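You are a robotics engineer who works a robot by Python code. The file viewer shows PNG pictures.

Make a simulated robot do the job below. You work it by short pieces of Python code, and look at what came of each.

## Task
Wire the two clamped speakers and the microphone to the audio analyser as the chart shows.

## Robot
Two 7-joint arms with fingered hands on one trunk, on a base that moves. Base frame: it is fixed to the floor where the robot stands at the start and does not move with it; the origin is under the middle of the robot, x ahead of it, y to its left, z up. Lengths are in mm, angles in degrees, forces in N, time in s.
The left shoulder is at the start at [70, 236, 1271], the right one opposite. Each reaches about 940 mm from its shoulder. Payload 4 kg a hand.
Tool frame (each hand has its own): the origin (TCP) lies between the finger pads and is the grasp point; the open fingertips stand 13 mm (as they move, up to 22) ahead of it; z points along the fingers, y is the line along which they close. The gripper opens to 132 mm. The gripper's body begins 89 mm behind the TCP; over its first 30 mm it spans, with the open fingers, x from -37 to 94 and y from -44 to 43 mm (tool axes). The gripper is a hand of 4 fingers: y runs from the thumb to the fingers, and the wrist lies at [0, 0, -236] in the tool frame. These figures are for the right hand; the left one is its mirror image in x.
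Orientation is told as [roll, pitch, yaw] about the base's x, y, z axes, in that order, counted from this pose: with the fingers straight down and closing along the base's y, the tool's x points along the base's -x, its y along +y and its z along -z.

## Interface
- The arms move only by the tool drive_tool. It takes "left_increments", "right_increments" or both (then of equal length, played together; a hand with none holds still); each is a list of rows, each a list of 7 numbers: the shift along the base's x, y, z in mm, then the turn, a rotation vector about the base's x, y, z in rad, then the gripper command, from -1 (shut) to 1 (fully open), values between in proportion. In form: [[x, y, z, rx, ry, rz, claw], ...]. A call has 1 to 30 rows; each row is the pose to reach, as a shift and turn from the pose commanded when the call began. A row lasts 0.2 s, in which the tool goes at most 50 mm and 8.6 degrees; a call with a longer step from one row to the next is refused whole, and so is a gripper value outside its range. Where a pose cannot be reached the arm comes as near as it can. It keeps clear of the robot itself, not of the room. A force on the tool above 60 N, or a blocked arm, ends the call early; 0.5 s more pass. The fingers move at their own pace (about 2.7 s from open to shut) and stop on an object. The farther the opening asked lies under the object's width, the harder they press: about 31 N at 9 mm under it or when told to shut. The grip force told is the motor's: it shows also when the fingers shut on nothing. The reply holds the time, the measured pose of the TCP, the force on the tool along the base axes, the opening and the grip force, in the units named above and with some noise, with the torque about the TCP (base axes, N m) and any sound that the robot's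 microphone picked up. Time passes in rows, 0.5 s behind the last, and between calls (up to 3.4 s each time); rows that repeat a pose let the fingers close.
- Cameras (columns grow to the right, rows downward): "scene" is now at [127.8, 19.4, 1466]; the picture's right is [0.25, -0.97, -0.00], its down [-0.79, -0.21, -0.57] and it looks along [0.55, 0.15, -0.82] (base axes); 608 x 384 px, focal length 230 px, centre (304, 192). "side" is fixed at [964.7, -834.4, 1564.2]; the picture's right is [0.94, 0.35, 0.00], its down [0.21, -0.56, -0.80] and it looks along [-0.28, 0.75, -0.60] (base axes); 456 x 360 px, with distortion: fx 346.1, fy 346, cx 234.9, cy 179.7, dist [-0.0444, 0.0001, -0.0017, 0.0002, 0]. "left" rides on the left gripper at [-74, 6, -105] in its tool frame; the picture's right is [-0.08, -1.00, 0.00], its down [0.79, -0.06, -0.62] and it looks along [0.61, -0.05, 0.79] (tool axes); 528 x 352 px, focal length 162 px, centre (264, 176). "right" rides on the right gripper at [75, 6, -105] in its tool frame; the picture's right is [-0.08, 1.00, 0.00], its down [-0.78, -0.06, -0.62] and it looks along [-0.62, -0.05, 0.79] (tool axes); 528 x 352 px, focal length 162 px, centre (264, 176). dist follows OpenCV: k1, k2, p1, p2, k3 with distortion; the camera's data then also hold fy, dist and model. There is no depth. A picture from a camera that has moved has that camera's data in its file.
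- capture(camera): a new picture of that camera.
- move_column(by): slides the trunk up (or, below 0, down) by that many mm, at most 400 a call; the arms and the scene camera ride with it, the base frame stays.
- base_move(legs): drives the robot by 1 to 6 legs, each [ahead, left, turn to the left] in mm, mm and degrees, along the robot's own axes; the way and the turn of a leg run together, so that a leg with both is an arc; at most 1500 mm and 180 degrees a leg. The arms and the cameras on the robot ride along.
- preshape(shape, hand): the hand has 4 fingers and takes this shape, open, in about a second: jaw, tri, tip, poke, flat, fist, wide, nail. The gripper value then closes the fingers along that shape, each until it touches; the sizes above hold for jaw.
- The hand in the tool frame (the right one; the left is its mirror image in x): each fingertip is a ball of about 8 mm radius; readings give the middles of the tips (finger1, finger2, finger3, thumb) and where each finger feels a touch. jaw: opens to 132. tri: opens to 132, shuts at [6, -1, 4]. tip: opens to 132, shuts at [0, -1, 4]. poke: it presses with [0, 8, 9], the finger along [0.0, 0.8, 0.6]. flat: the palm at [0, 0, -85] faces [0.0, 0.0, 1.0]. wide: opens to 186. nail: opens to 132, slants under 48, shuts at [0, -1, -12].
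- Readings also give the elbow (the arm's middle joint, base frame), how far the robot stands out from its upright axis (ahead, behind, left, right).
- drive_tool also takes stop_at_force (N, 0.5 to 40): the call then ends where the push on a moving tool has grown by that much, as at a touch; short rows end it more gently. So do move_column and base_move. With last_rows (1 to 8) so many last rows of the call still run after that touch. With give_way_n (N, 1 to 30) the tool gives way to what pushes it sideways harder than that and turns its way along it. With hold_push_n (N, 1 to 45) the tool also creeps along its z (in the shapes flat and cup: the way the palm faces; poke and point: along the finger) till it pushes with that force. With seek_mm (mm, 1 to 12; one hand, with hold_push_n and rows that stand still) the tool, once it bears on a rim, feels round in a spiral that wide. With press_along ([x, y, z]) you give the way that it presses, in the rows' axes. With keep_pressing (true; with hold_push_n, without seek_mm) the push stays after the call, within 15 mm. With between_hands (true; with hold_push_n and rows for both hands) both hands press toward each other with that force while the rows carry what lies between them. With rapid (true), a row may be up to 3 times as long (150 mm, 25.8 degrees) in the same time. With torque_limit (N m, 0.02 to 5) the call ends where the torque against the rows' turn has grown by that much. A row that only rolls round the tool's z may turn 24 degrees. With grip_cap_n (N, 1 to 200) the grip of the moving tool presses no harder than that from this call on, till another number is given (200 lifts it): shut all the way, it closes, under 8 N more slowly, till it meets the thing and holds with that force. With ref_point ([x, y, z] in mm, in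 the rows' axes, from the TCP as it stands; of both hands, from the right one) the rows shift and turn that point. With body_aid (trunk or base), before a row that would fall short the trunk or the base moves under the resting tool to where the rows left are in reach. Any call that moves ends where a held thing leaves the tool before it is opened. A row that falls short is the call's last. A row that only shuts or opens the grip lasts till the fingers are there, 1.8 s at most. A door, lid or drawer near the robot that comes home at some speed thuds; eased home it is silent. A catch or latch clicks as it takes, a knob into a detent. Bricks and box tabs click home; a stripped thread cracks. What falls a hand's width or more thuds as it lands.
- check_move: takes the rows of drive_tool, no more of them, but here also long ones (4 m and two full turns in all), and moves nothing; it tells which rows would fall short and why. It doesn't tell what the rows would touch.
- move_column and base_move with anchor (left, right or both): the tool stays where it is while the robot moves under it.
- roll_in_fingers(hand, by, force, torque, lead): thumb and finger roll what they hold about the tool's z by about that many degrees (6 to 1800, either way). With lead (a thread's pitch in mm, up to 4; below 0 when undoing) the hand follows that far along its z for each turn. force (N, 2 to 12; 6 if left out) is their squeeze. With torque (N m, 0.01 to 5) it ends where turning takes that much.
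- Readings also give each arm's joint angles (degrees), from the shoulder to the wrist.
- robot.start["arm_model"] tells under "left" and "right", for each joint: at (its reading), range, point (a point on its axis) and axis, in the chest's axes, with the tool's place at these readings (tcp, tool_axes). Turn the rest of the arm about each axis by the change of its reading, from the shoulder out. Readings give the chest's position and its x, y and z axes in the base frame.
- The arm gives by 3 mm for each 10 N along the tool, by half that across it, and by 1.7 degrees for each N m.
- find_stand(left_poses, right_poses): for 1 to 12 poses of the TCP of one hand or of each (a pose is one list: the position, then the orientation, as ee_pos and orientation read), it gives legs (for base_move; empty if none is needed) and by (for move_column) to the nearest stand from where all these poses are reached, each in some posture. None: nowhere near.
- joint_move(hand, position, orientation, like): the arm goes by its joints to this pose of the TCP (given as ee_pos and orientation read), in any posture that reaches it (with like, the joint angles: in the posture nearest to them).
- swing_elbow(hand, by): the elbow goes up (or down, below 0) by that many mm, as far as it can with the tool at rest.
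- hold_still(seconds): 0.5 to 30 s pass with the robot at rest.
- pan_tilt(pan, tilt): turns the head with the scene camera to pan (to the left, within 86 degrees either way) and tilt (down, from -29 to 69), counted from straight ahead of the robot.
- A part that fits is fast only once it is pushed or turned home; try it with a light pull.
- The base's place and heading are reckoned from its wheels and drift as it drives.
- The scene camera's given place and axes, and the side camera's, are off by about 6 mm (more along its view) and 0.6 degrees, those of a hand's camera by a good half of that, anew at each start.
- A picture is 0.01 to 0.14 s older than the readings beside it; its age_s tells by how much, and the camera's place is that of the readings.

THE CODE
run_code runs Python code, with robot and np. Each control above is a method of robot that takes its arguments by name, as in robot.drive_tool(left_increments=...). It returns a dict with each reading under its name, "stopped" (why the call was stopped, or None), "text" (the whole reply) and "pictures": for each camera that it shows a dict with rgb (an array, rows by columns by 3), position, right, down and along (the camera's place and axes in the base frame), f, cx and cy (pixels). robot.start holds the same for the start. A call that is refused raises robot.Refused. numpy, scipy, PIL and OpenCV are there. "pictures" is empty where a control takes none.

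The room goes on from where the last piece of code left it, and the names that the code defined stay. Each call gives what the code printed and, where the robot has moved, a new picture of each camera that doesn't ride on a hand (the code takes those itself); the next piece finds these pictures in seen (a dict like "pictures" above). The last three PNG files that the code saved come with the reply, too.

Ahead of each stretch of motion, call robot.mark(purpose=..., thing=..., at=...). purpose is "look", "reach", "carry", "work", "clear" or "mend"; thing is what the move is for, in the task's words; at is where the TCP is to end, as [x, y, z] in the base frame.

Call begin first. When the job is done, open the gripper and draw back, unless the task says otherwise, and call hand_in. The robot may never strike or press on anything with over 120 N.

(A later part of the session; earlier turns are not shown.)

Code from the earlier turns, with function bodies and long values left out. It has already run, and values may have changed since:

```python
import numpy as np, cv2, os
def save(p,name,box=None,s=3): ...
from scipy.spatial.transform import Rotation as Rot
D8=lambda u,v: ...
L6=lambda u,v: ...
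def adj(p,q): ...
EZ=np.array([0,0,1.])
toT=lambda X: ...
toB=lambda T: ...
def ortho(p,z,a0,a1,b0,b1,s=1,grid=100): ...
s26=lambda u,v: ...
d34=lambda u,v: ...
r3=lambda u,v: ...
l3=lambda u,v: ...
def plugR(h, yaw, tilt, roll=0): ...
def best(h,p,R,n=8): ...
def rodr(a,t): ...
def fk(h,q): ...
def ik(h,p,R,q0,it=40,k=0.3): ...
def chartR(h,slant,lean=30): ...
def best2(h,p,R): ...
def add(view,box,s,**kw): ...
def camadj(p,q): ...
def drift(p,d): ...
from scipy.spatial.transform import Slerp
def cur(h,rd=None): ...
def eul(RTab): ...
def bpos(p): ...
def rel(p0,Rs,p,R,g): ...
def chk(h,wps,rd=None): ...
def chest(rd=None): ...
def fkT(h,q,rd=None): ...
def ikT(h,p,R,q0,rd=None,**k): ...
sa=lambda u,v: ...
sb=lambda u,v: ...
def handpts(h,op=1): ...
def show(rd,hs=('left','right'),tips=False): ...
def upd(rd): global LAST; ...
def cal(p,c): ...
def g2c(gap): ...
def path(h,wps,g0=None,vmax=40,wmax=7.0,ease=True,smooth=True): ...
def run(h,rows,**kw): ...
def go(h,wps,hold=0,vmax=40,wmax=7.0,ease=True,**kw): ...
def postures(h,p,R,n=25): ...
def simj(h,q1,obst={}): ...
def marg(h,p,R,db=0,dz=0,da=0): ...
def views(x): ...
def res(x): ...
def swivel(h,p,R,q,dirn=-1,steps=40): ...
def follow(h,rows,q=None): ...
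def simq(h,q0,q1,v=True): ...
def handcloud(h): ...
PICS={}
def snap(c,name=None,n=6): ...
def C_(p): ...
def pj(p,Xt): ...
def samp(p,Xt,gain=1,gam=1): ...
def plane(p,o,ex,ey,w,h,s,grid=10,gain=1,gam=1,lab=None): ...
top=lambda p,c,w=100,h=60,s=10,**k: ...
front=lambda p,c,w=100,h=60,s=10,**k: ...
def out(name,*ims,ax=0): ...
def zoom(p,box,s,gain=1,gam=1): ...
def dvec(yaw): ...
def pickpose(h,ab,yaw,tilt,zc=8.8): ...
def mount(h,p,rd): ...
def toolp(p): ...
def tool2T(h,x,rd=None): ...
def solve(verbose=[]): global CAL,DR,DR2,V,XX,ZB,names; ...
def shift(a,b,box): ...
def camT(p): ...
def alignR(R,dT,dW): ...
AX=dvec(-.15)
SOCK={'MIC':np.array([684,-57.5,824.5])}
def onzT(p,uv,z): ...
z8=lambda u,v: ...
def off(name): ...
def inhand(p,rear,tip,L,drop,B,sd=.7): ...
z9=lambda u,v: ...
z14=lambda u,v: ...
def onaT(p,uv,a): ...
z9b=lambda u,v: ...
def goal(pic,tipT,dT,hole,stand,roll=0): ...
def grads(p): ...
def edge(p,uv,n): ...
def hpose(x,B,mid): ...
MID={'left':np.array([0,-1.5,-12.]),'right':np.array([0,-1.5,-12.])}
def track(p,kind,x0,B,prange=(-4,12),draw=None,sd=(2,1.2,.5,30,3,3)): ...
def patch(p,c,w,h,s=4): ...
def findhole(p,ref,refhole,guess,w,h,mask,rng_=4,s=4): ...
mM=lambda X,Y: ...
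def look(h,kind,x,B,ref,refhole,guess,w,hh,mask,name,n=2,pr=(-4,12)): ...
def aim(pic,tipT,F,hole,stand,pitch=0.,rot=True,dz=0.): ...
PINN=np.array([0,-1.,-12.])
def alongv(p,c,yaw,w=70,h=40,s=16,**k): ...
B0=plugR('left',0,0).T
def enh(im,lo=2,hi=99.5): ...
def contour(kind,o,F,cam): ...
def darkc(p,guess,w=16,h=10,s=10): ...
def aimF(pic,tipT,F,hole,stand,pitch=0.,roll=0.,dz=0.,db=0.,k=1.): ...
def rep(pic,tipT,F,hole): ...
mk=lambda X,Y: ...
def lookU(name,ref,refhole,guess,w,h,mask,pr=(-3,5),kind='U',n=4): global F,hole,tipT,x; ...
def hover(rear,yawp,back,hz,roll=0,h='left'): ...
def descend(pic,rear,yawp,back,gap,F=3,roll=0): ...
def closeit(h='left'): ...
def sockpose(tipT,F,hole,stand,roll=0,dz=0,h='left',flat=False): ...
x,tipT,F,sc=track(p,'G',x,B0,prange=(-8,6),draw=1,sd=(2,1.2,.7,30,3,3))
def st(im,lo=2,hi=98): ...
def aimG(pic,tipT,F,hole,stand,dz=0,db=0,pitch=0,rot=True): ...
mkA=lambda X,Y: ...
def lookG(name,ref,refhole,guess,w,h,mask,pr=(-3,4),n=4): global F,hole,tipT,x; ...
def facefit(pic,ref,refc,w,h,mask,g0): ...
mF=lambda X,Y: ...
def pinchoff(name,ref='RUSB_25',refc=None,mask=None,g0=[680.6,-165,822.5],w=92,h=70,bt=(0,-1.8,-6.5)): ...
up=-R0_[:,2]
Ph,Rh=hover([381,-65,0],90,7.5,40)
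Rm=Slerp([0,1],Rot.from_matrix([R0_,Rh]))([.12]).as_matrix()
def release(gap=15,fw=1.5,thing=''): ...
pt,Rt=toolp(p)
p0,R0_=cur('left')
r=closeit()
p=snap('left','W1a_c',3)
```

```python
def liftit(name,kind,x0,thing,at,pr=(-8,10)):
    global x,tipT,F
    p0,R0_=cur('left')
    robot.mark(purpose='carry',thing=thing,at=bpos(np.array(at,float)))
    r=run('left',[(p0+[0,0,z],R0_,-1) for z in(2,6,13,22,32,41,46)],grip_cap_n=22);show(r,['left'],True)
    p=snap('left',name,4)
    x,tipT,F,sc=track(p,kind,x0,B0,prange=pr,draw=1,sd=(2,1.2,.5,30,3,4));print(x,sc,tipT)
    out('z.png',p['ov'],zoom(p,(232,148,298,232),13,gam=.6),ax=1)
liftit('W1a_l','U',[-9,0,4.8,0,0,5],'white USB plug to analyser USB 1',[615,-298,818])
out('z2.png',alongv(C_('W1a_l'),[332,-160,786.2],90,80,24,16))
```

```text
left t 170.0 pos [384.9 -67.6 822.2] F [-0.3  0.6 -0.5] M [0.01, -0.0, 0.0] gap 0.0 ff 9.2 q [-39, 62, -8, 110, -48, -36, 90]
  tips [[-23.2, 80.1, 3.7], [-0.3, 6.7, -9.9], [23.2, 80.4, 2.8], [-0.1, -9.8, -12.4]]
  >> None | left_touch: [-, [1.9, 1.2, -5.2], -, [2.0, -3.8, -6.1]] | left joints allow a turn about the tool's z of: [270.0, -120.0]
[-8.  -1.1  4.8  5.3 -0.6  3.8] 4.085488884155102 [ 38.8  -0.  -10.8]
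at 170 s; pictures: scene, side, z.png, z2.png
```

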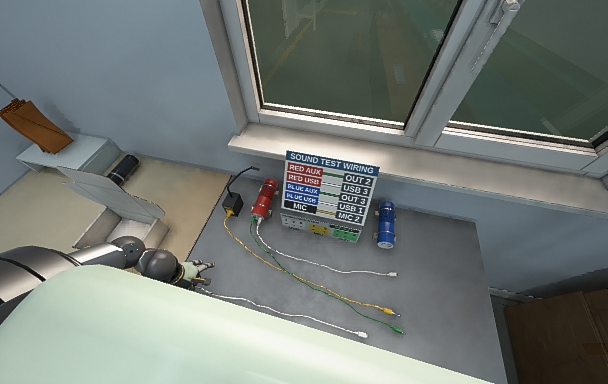

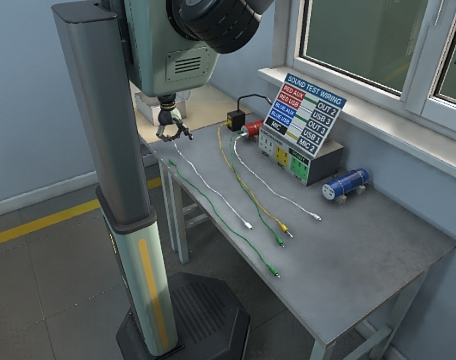

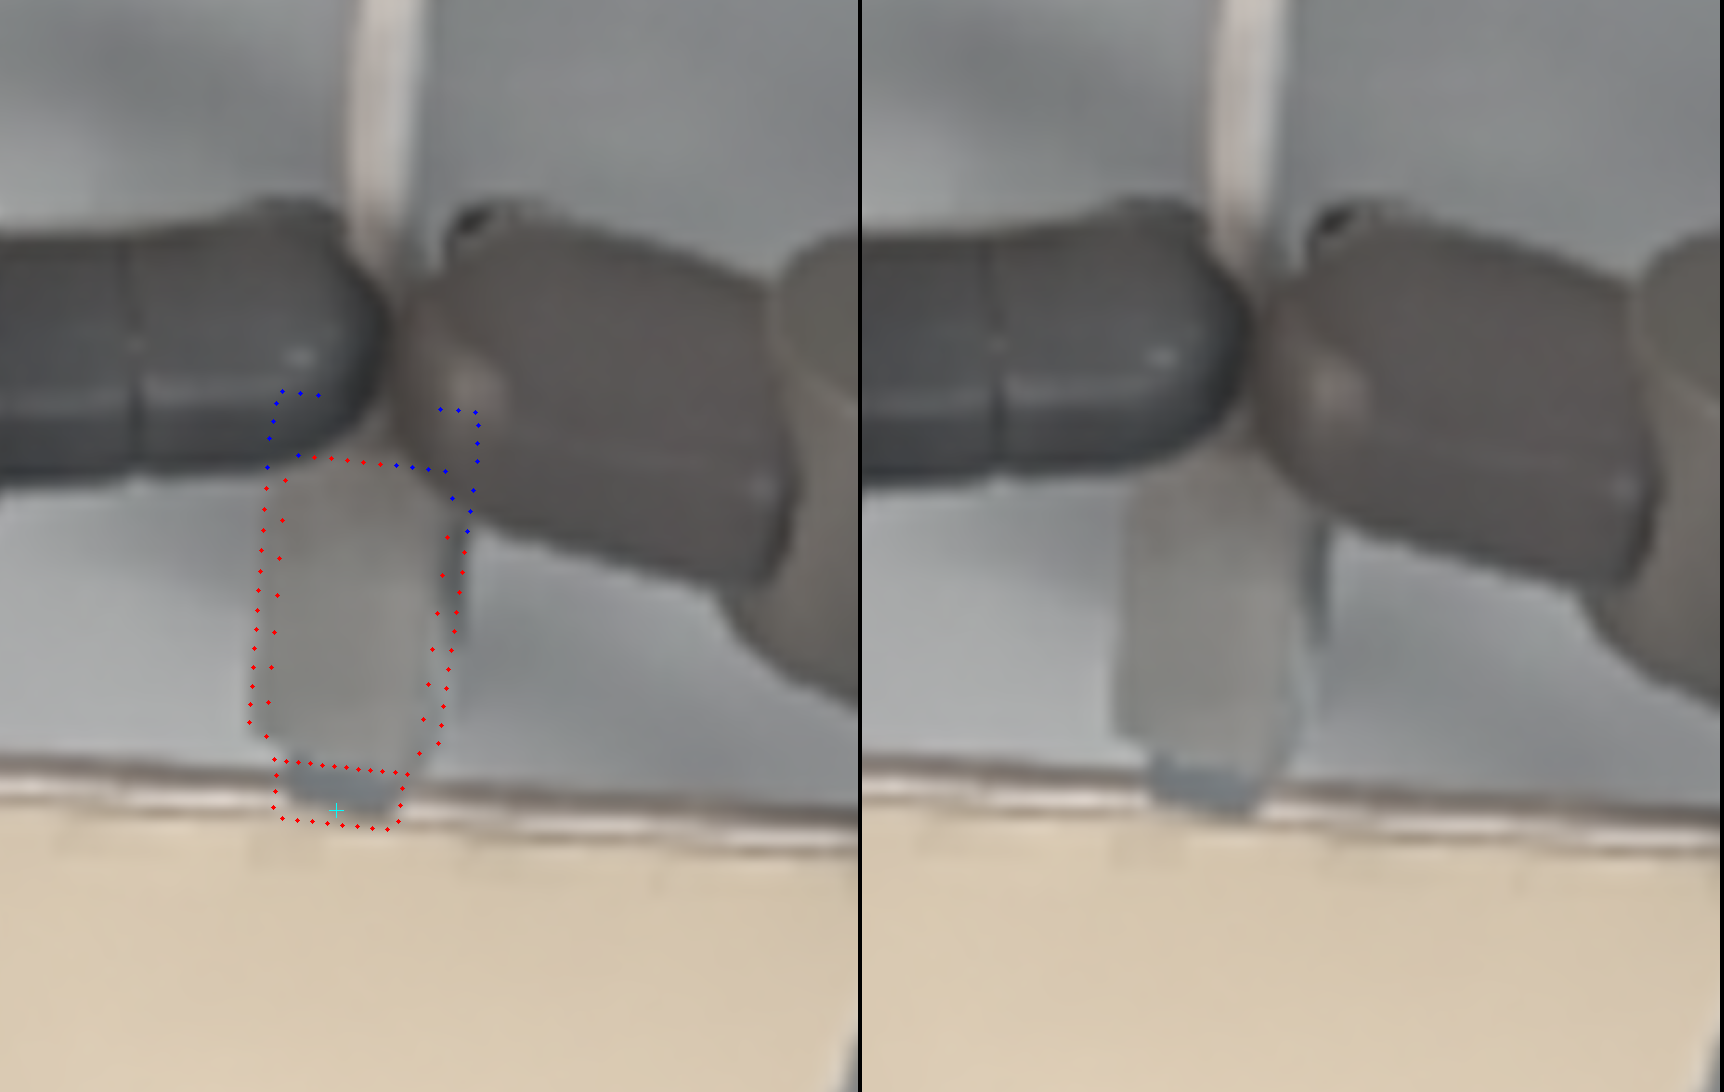

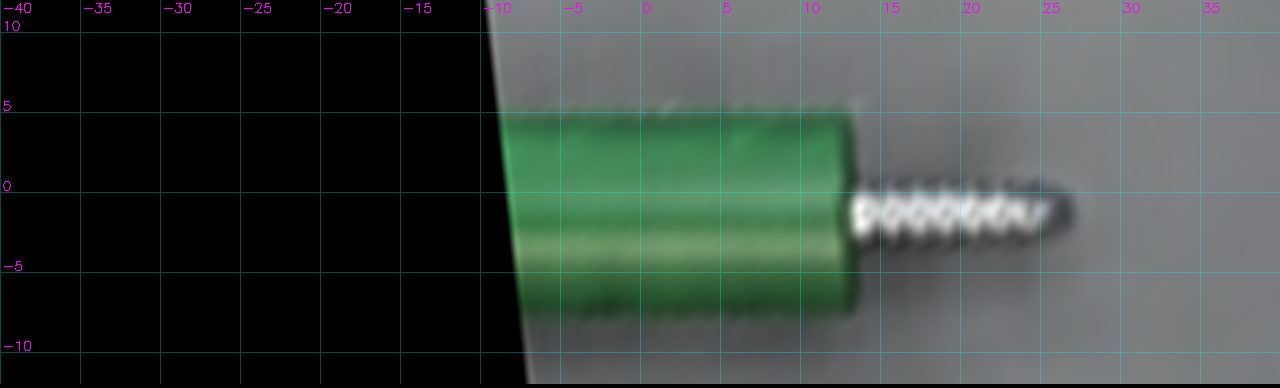

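```python
x=np.array([-9.2,-1.1,5.0,4.,-.6,4.]);o_,F=hpose(x,B0,MID['left']);tipT=o_+31*F[:,0]
def flatpose(tipT,F,hole,stand,pitch=0,yaw=0,dz=0):
    d=dvec(-.15+yaw)*np.cos(np.radians(pitch))+EZ*np.sin(np.radians(pitch));l=np.cross(EZ,d);l/=np.linalg.norm(l)
    R=np.stack([d,l,np.cross(d,l)],1)@F.T
    return hole-AX*stand+[0,0,dz]-R@tipT,R
p0,R0_=cur('left')
Ps,Rs_=flatpose(tipT,F,SOCK['USB1'],22,pitch=1.5,yaw=-1,dz=1)
Rm=Slerp([0,1],Rot.from_matrix([R0_,Rs_]))([.3,.9]).as_matrix()
wps=[(p0+[55,-55,35],Rm[0],-1),(Ps+[-55,15,30],Rm[1],-1),(Ps,Rs_,-1)]
print(Ps,Rs_.round(2).tolist());t=chk('left',[(w[0],w[1]) for w in wps]+[(Ps+AX*30,Rs_)]);print(t)
if t.startswith('every'):
    robot.mark(purpose='carry',thing='white USB plug to analyser USB 1',at=bpos(Ps))
    r=go('left',wps,vmax=30,wmax=6.5,hold=1);show(r,['left'],True)
    p=snap('left','USB1_22',4)
    x,tipT,F,sc=track(p,'U',x,B0,prange=(-5,8),draw=1,sd=(1.2,1.2,.5,30,3,4));print(x,sc,tipT)
    hole,ang,sz=darkc(p,SOCK['USB1']);print(hole,ang,sz);rep('USB1_22',tipT,F,hole)
    out('z.png',p['ov'],zoom(p,(232,148,298,232),13,gam=.6),ax=1);save(p,'l.png',s=2)
```

```text
[ 618.1 -298.6  817.3] [[1.0, -0.01, -0.05], [-0.01, -1.0, -0.07], [-0.04, 0.07, -1.0]]
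every row is in reach
left fingertips at the last pose, as now bent (base frame): [[678.0, 267.0, 821.0], [634.0, 331.0, 828.0], [706.0, 303.0, 819.0], [620.0, 341.0, 829.0]]
left t 174.0 pos [ 614.7 -299.4  818.8] F [0.2 0.4 0.3] M [-0.01, 0.02, -0.03] gap 0.0 ff 9.8 q [37, 36, -66, 82, -70, -34, 31]
  tips [[-23.7, 77.3, 3.3], [-0.3, 6.7, -9.9], [23.0, 76.7, 3.1], [-0.1, -9.8, -12.4]]
  >> None | left_touch: [-, [2.8, 2.1, -4.8], -, [3.3, -4.1, -6.4]] | left joints allow a turn about the tool's z of: [240.0, -160.0]
[-8.4 -0.9  5.   4.7 -1.2  5. ] 4.489580230494705 [ 39.2   0.2 -10.3]
[ 680.6 -299.   825. ] -0.1 (9.0, 3.1)
USB1_22 tip-hole [-27.85, -1.44, 3.71] yaw -1.6 pitch 2.5 roll 1.2
at 174 s; pictures: scene, side, z.png, l.png
```

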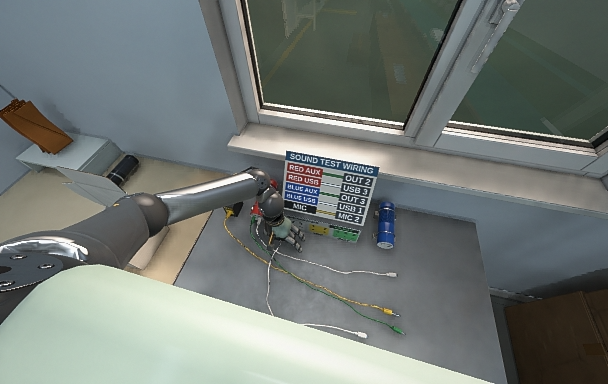

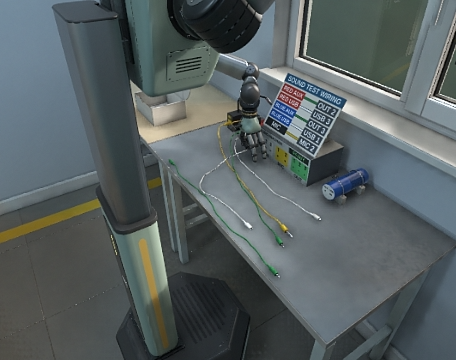

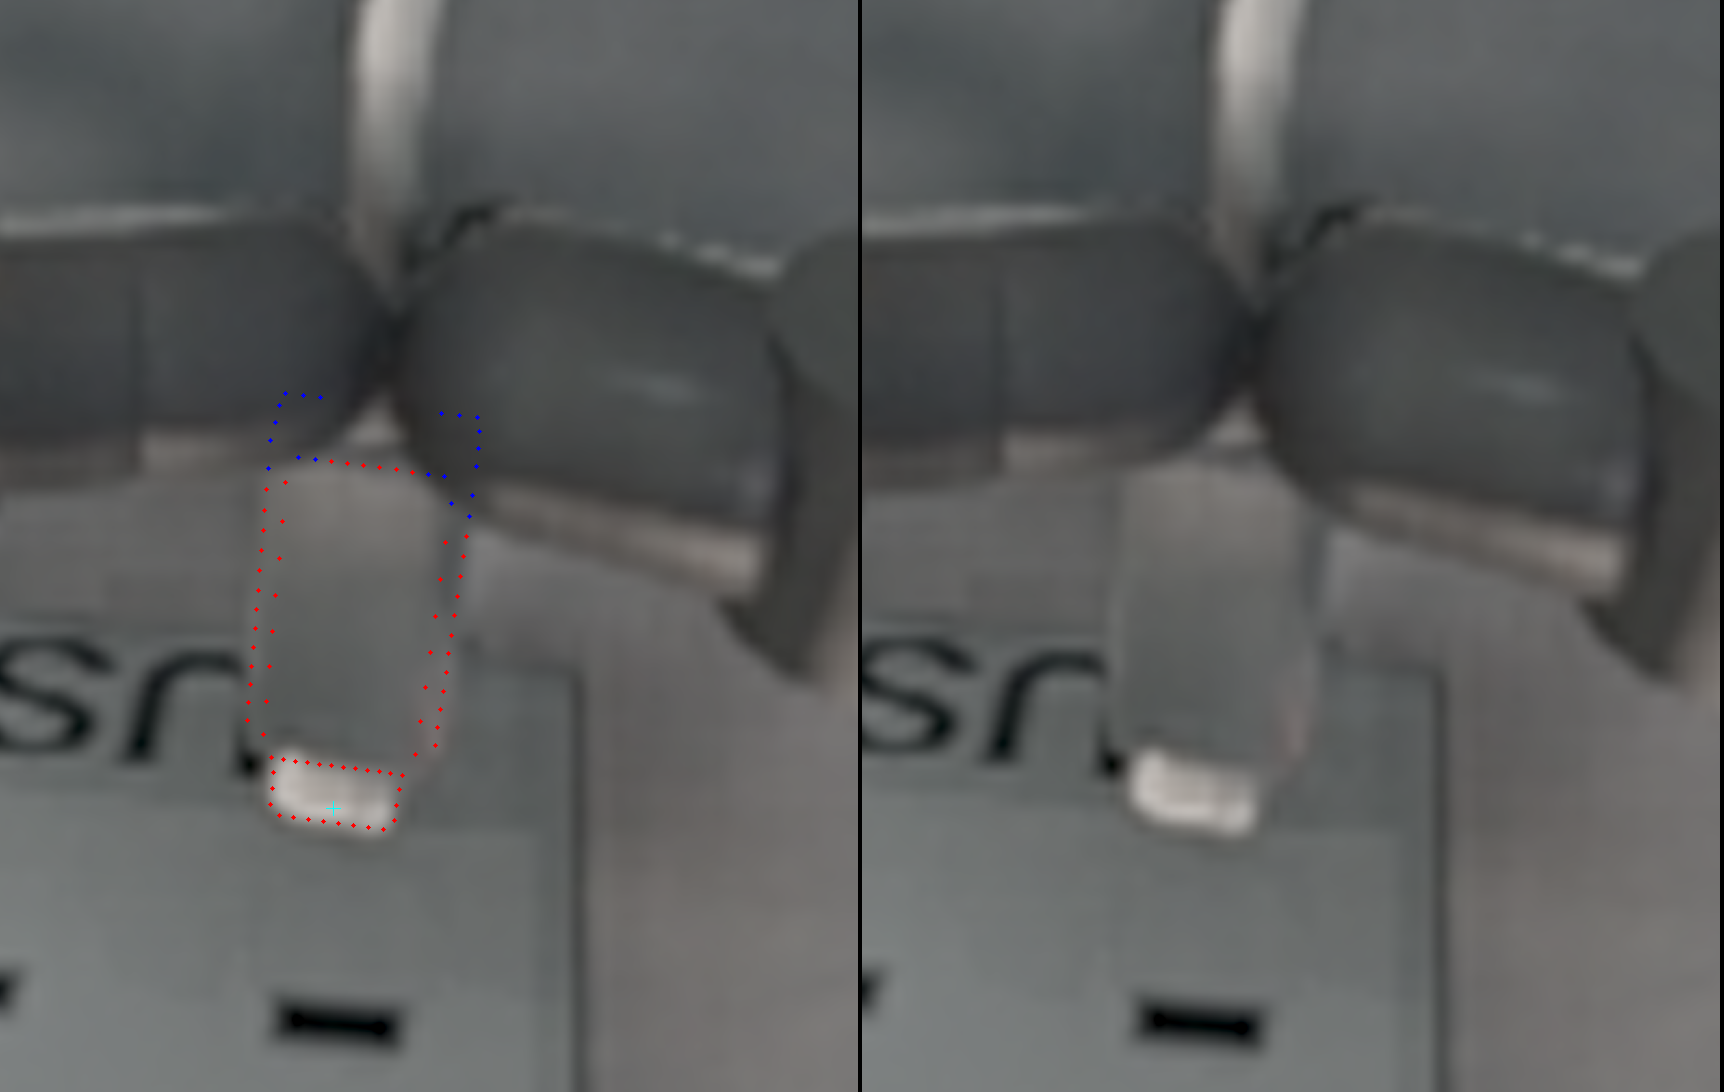

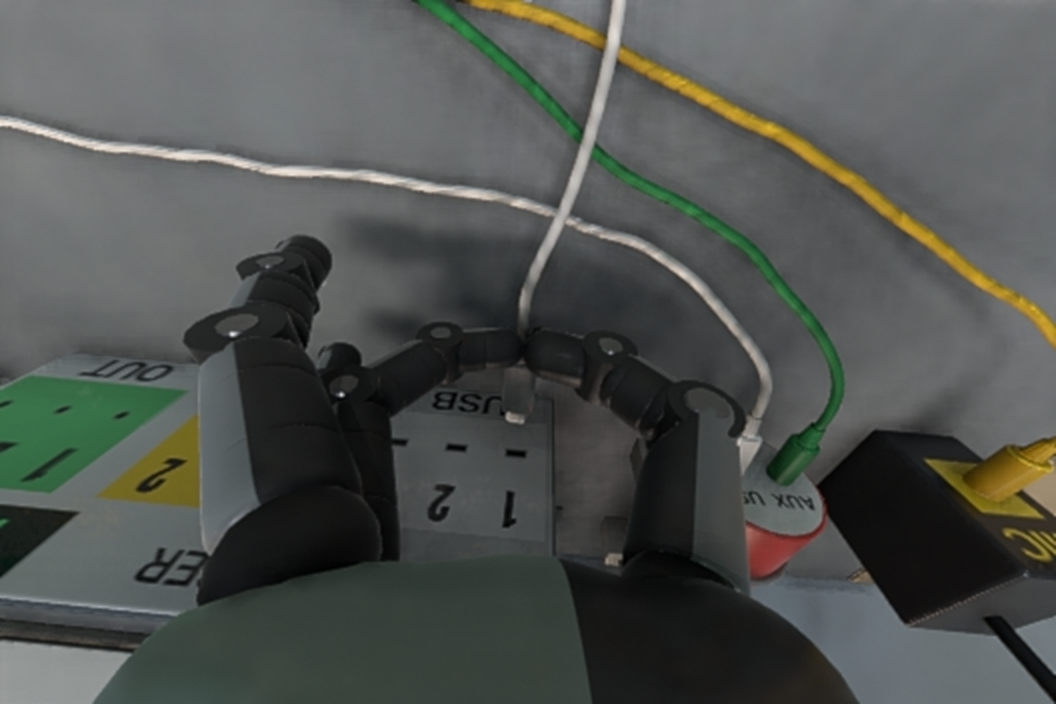

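```python
def aimF(pic,tipT,F,hole,stand,pitch=0.,roll=0.,dz=0.,db=0.,k=1.,yaw=0.):
    h=PICS[pic]['kind'];pt,Rt=toolp(pic)
    d=dvec(-.15+yaw)*np.cos(np.radians(pitch))+EZ*np.sin(np.radians(pitch));l=np.cross(EZ,d);l/=np.linalg.norm(l)
    W=rodr(d,np.radians(roll))@np.stack([d,l,np.cross(d,l)],1)
    Rg=W@F.T;Rg=Rot.from_rotvec(k*Rot.from_matrix(Rg@Rt.T).as_rotvec()).as_matrix()@Rt
    Pg=hole-AX*stand+[0,db,dz]-Rg@tipT;p,R=cur(h)
    print('shift',(Pg-pt).round(2).tolist(),'turn',np.degrees(Rot.from_matrix(Rg@Rt.T).as_rotvec()).round(1).tolist())
    return p+Pg-pt,Rg@Rt.T@R
hU1=hole.copy()
P,R=aimF('USB1_22',tipT,F,hole,4,pitch=2,roll=0,yaw=-1.2,dz=.3)
r=go('left',[(P,R,-1)],vmax=9,hold=1);show(r,['left'],True)
mkU=lambda X,Y:((Y>4)|((abs(X)>10)&(Y>-4)))&(X>-22)&(X<42)
def lookU(name,ref,refhole,guess,w,h,mask,dp=2,kind='U',n=4):
    global x,tipT,F,hole
    p=snap('left',name,n);x,tipT,F,sc=track(p,kind,x,B0,prange=(-dp,dp),draw=1,sd=(.6,1,.4,2,2,3))
    hole,cs=findhole(name,ref,refhole,guess,w,h,mask);print(x,'sc %.1f %.2f'%(sc,cs),hole);rep(name,tipT,F,hole)
    out('z.png',p['ov'],zoom(p,(232,148,298,232),13,gam=.6),ax=1)
lookU('USB1_3','USB1_22',hU1,hU1,84,70,mkU)
```

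```text
shift [23.78, 1.06, -3.06] turn [-1.1, 0.5, 0.3]
left t 175.4 pos [ 639.3 -298.9  814.2] F [-0.1 -0.3 -1. ] M [-0.02, 0.03, 0.0] gap 0.0 ff 10.0 q [39, 34, -66, 76, -69, -31, 27]
  tips [[-23.7, 77.3, 3.3], [-0.3, 6.7, -9.9], [23.0, 76.7, 3.1], [-0.1, -9.8, -12.4]]
  >> None | left_touch: [-, [3.7, 1.8, -5.3], -, [2.7, -4.2, -5.5]] | left joints allow a turn about the tool's z of: [240.0, -320.0]
[-8.2 -1.7  5.   5.   0.5  6.2] sc 4.0 0.90 [ 680.6 -298.6  823.3]
USB1_3 tip-hole [-3.56, 0.57, -0.53] yaw 0.7 pitch 2.1 roll 1.0
at 175 s; pictures: scene, side, z.png
```

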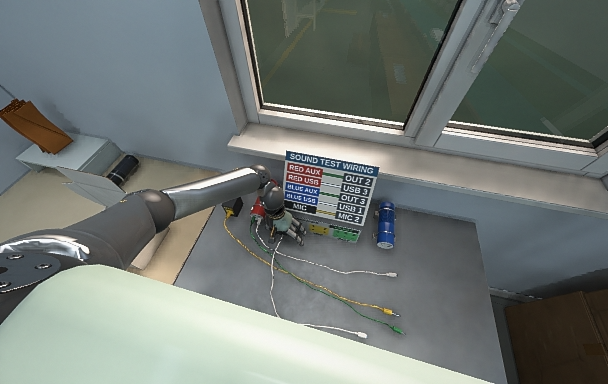

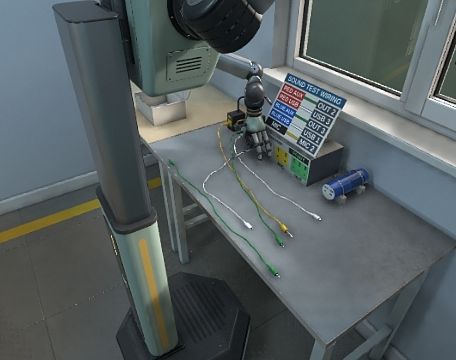

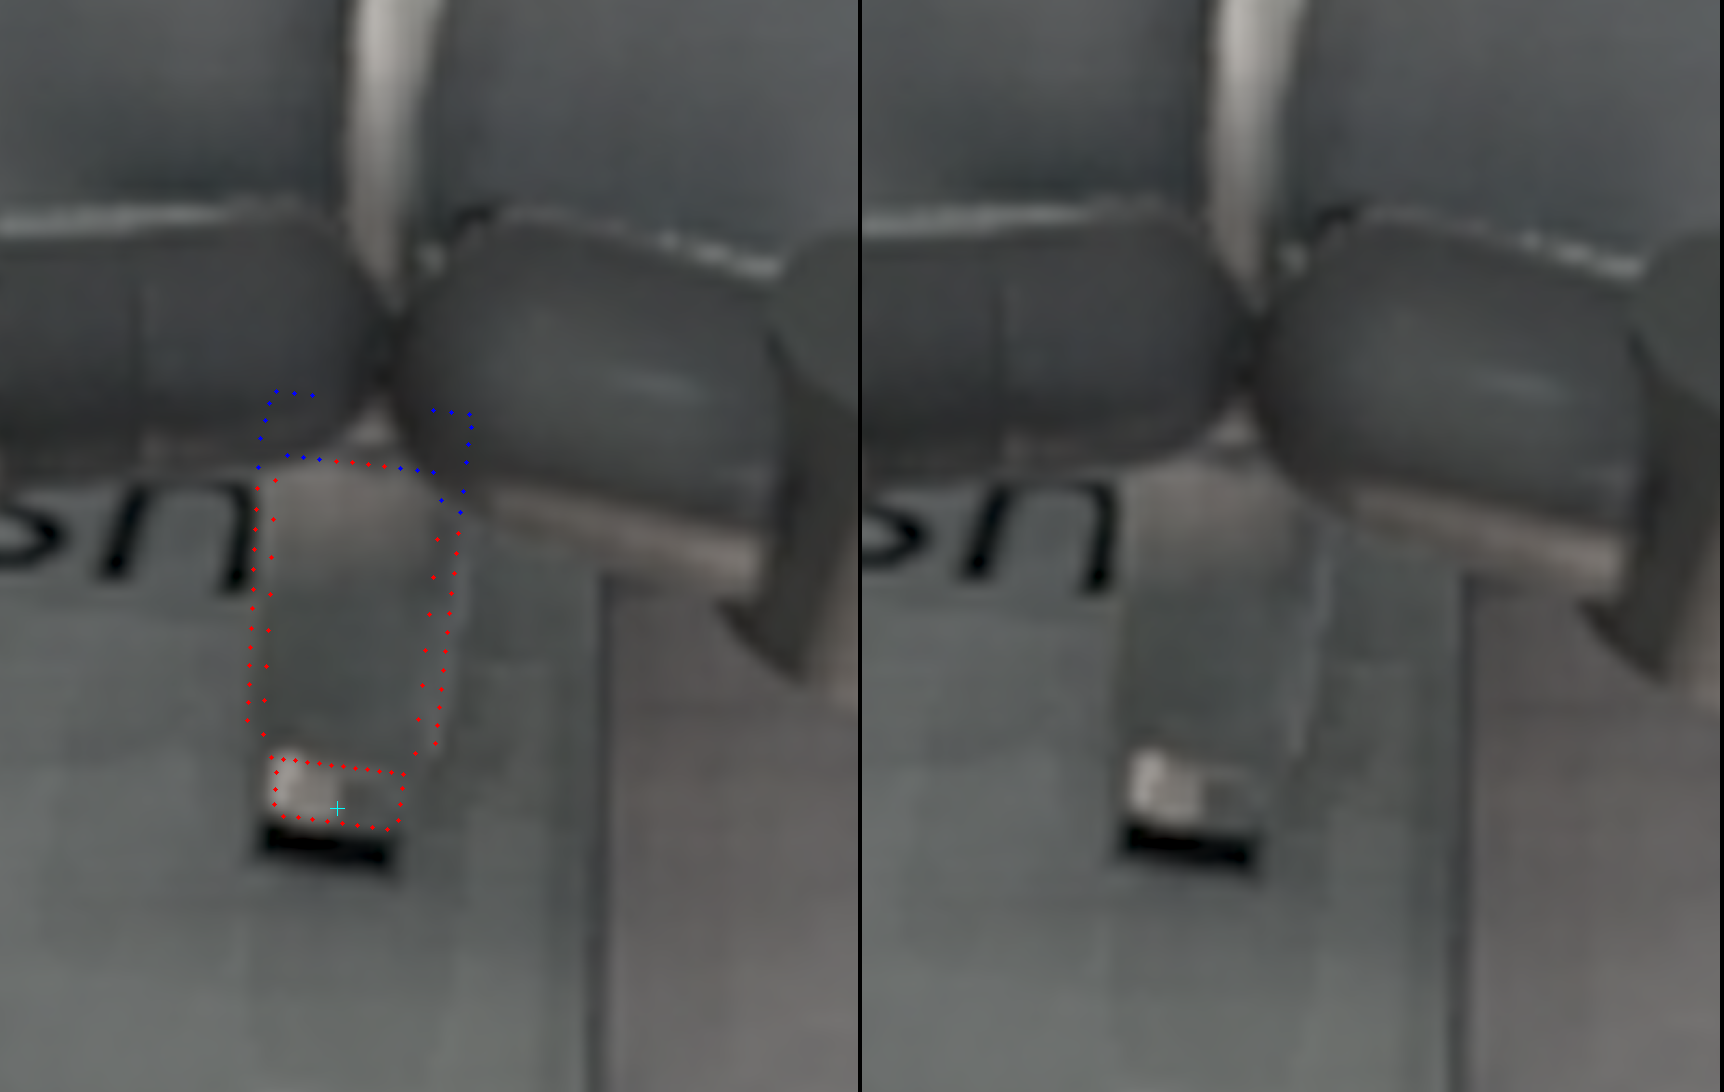

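```python
xU=np.array([-8.4,-1.1,5.,4.7,-.8,5.3]);x=xU.copy();o_,F=hpose(xU,B0,MID['left']);tipT=o_+31*F[:,0]
p0,R0_=cur('left')
robot.mark(purpose='work',thing='white USB plug into analyser USB 1',at=bpos(p0+AX*11))
rows=[(p0+np.array([0,-.3,.6])+AX*s,R0_,-1) for s in (1.2,2.5,3.7,5,6.2,7.5,9,10.5)]
r=run('left',rows,stop_at_force=2.5);show(r,['left'],True)
def chk2(name,ref,refhole,w,h,mask,prev=None):
    global hole
    p=snap('left',name,3);hole,cs=findhole(name,ref,refhole,refhole,w,h,mask);print(hole,round(cs,2),toolp(p)[0]);rep(name,tipT,F,hole)
    out('z.png',*[zoom(PICS[n],(232,148,298,232),13,gam=.6) for n in([prev] if prev else [])+[name]],ax=1)
chk2('USB1_1','USB1_22',hU1,84,70,mkU,'USB1_3')
```

```text
left t 176.9 pos [ 642.5 -297.6  815.9] F [-0.5  1.7 -0.2] M [0.03, -0.01, 0.0] gap 0.0 ff 13.2 q [39, 33, -66, 75, -69, -31, 27]
  tips [[-23.7, 77.3, 3.3], [-0.3, 6.7, -9.9], [23.0, 76.7, 3.1], [-0.1, -9.8, -12.4]]
  >> stopped in row 5 (left hand): the force on the tool changed by as much as was asked; the commanded pose now lies on the row's line, as far along as the tool got | left_touch: [-, [1.5, 1.7, -4.8], -, [2.9, -2.8, -5.9]] | left joints allow a turn about the tool's z of: [240.0, -320.0] | stopped in row 5 (left hand): the force on the tool changed by as much as was asked; the commanded pose now lies on the row's line, as far along as the tool got
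[ 680.6 -298.4  823.4] 0.9 [ 639.9 -298.8  814.9]
USB1_1 tip-hole [-0.99, 0.22, -0.21] yaw -0.5 pitch 2.0 roll 0.1
at 177 s; pictures: scene, side, z.png
```

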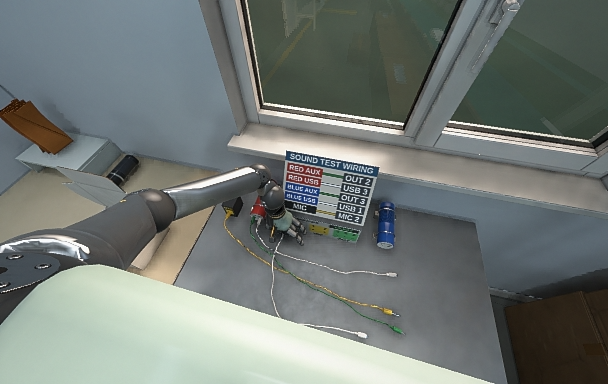

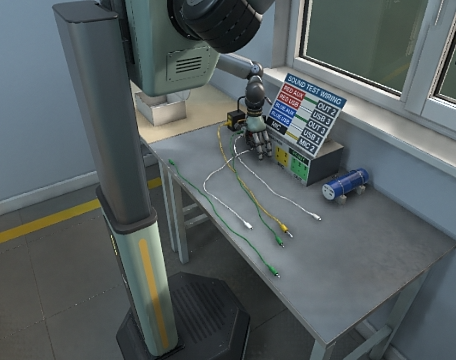

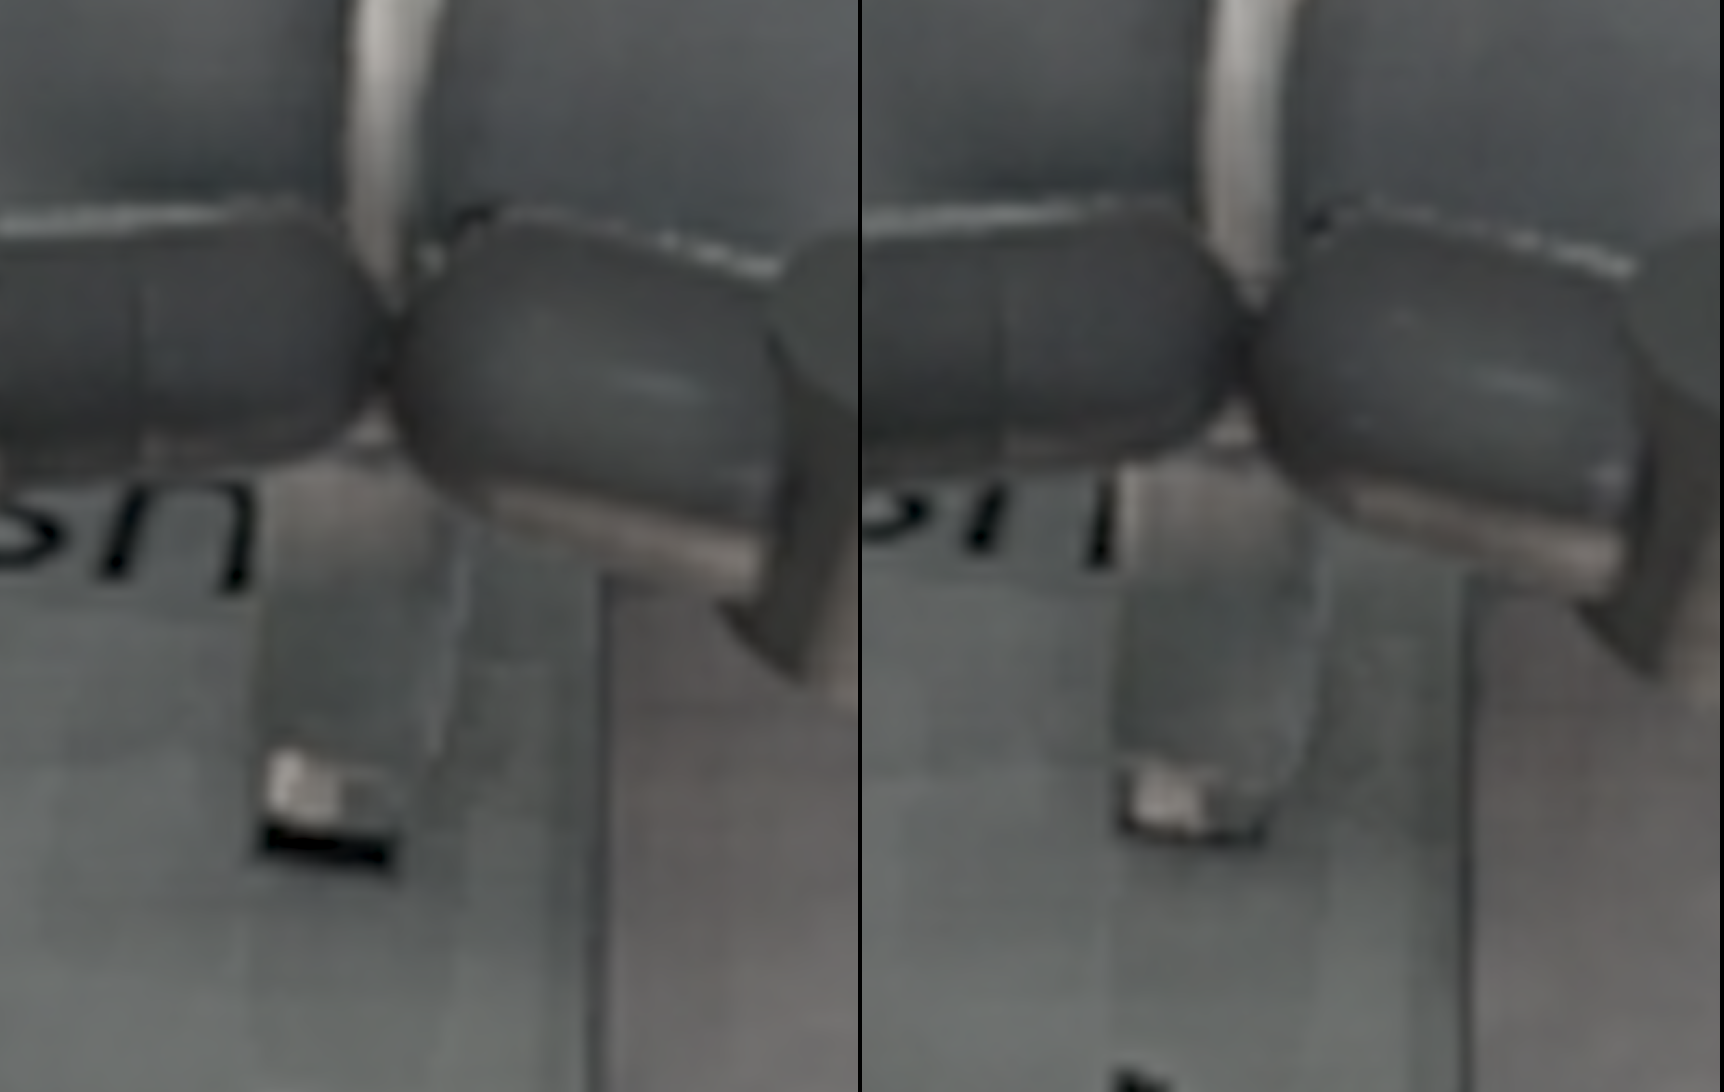

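```python
p0,R0_=cur('left');dirp=AX+np.array([0,0,.16])
rows=[(p0+[0,0,.5]+dirp*s,R0_,-1) for s in np.arange(1.5,12.1,1.5)]
r=run('left',rows,stop_at_force=8);show(r,['left'],True)
chk2('USB1_0','USB1_22',hU1,84,70,mkU,'USB1_1')
```

```text
left t 178.6 pos [ 643.5 -299.2  814.8] F [-2.1  0.4 -0.3] M [-0.04, -0.0, 0.0] gap 0.0 ff 21.7 q [40, 33, -66, 74, -70, -30, 26]
  tips [[-22.8, 78.1, 3.7], [-0.3, 6.7, -9.9], [22.7, 77.5, 4.2], [-1.1, -8.5, -12.4]]
  >> stopped in row 6 (left hand): the force on the tool changed by as much as was asked; the commanded pose now lies on the row's line, as far along as the tool got | left_touch: [-, [2.1, 1.7, -4.7], -, [2.8, -2.9, -5.8]] | left joints allow a turn about the tool's z of: [240.0, -320.0] | stopped in row 6 (left hand): the force on the tool changed by as much as was asked; the commanded pose now lies on the row's line, as far along as the tool got
[ 680.6 -297.4  825.6] 0.85 [ 643.2 -297.7  815.6]
USB1_0 tip-hole [2.42, 0.18, -1.99] yaw -0.6 pitch 1.5 roll 0.3
at 179 s; pictures: scene, side, z.png
```

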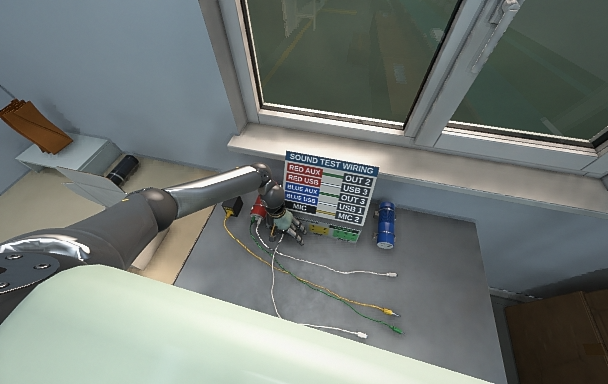

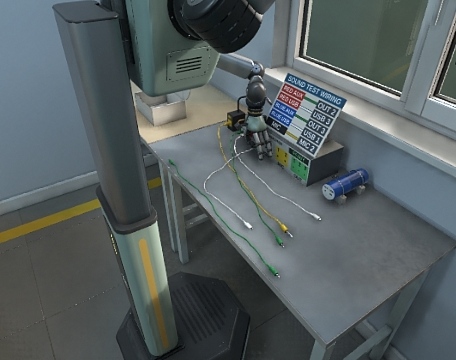

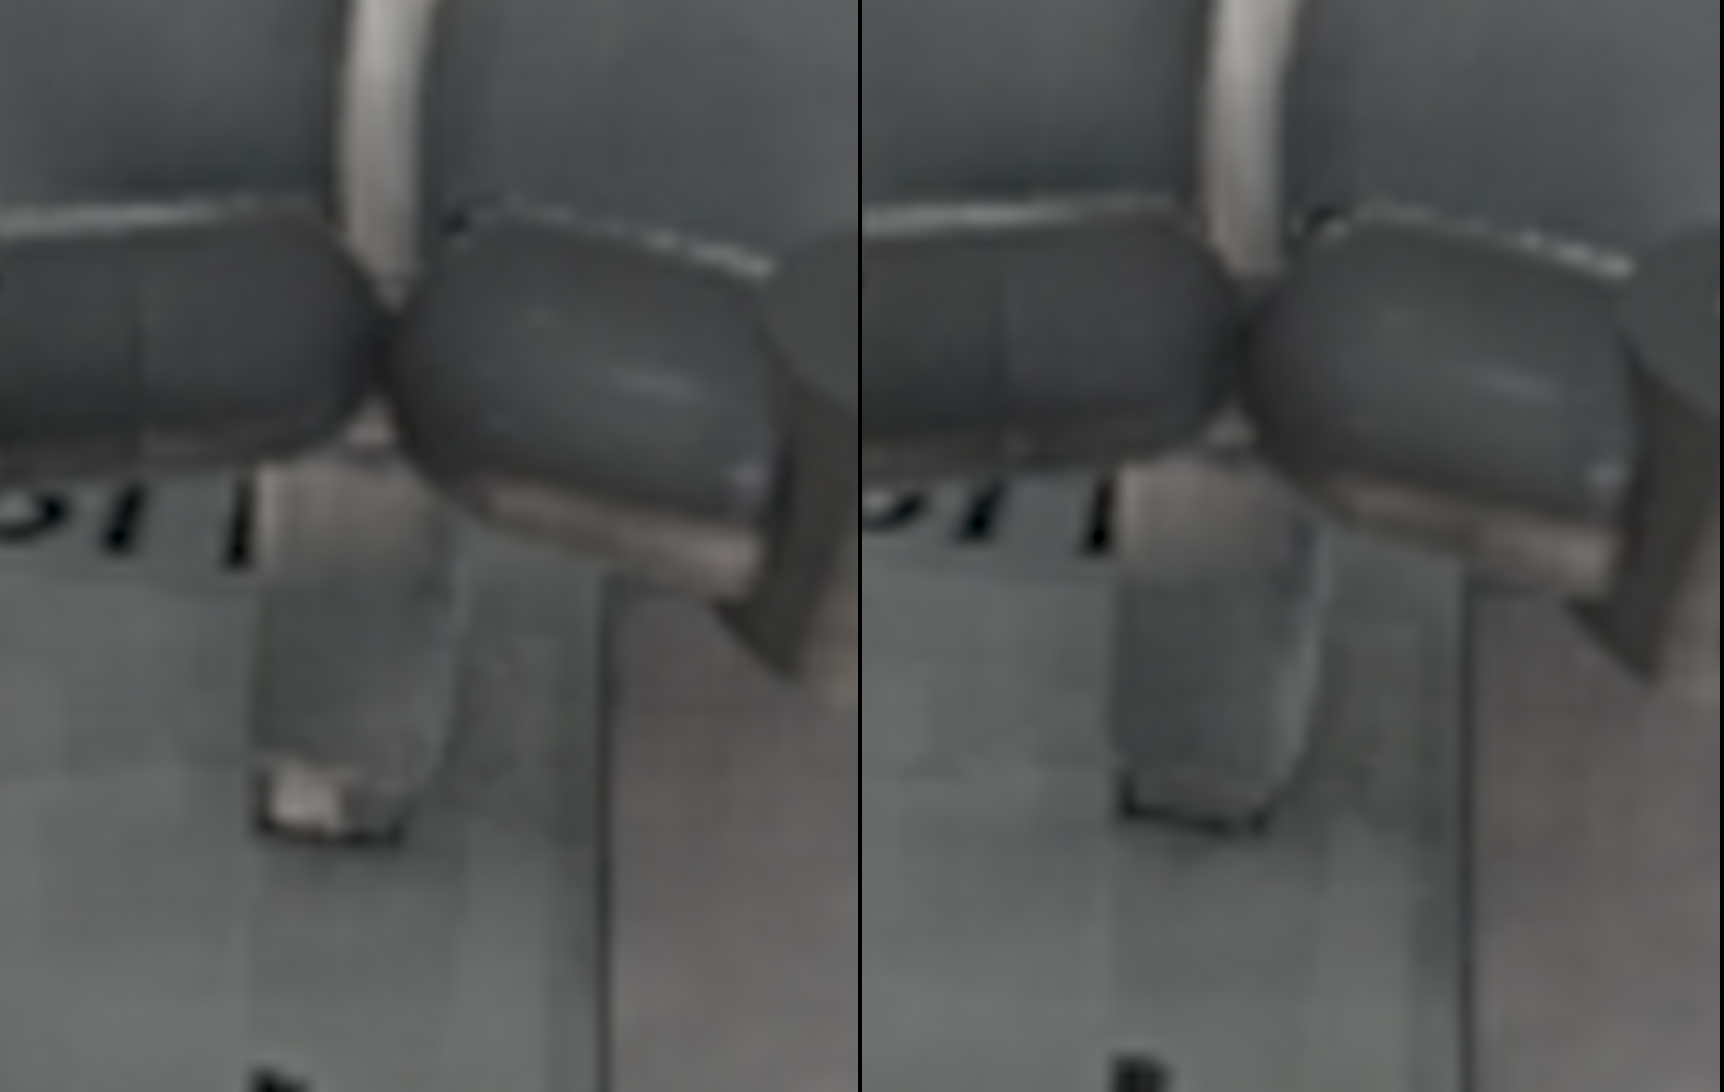

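```python
def about(p0,R0_,pt_tool,rv_deg):
    Q=Rot.from_rotvec(np.radians(rv_deg)).as_matrix();c=p0+R0_@np.array(pt_tool,float);return c+Q@(p0-c),Q@R0_
p0,R0_=cur('left');print(np.degrees(np.arcsin(R0_[2,0])),np.degrees(R0_[1,0]))
rows=[]
for k in(.35,.7,1):
    p1,R1=about(p0,R0_,(0,-1,-7),np.array([0,-3.,-1.])*k);rows.append((p1+[0,0,2.2*k]+AX*1.0*k,R1,-1))
r=run('left',rows);show(r,['left'])
p1,R1=cur('left');dirp=AX+np.array([0,0,.15])
r=run('left',[(p1+dirp*s,R1,-1) for s in np.arange(2,20.1,2)],stop_at_force=17);show(r,['left'],True)
chk2('USB1_h','USB1_22',hU1,84,70,mkU,'USB1_0')
```

```text
-3.2999999999999994 -0.39933348278888736
left t 179.6 pos [ 643.6 -297.9  816.2] F [-4.9  0.2 -3.1] M [-0.04, 0.11, -0.03] gap 0.0 ff 21.9 q [38, 35, -66, 78, -67, -32, 26]
  >> None | left_touch: [-, [2.8, 1.6, -3.8], -, [2.4, -2.8, -5.6]] | left joints allow a turn about the tool's z of: [230.0, -310.0]
left t 181.7 pos [ 649.5 -298.7  816.4] F [ 1.7 -0.9  0.9] M [-0.03, 0.01, -0.03] gap 0.0 ff 22.4 q [39, 34, -66, 78, -67, -32, 25]
  tips [[-22.5, 77.8, 3.3], [0.2, 6.5, -9.1], [22.0, 76.3, 4.3], [0.0, -9.9, -12.3]]
  >> stopped in row 8 (left hand): the force on the tool changed by as much as was asked; the commanded pose now lies on the row's line, as far along as the tool got | left_touch: [-, [3.6, 1.9, -3.7], -, [2.7, -4.1, -5.2]] | left joints allow a turn about the tool's z of: [230.0, -310.0] | heard: snap | stopped in row 8 (left hand): the force on the tool changed by as much as was asked; the commanded pose now lies on the row's line, as far along as the tool got
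[ 680.6 -296.2  825.6] 0.88 [ 646.8 -296.8  817.9]
USB1_h tip-hole [5.52, -0.96, 2.42] yaw -1.8 pitch 4.5 roll 0.1
at 182 s; pictures: scene, side, z.png
```

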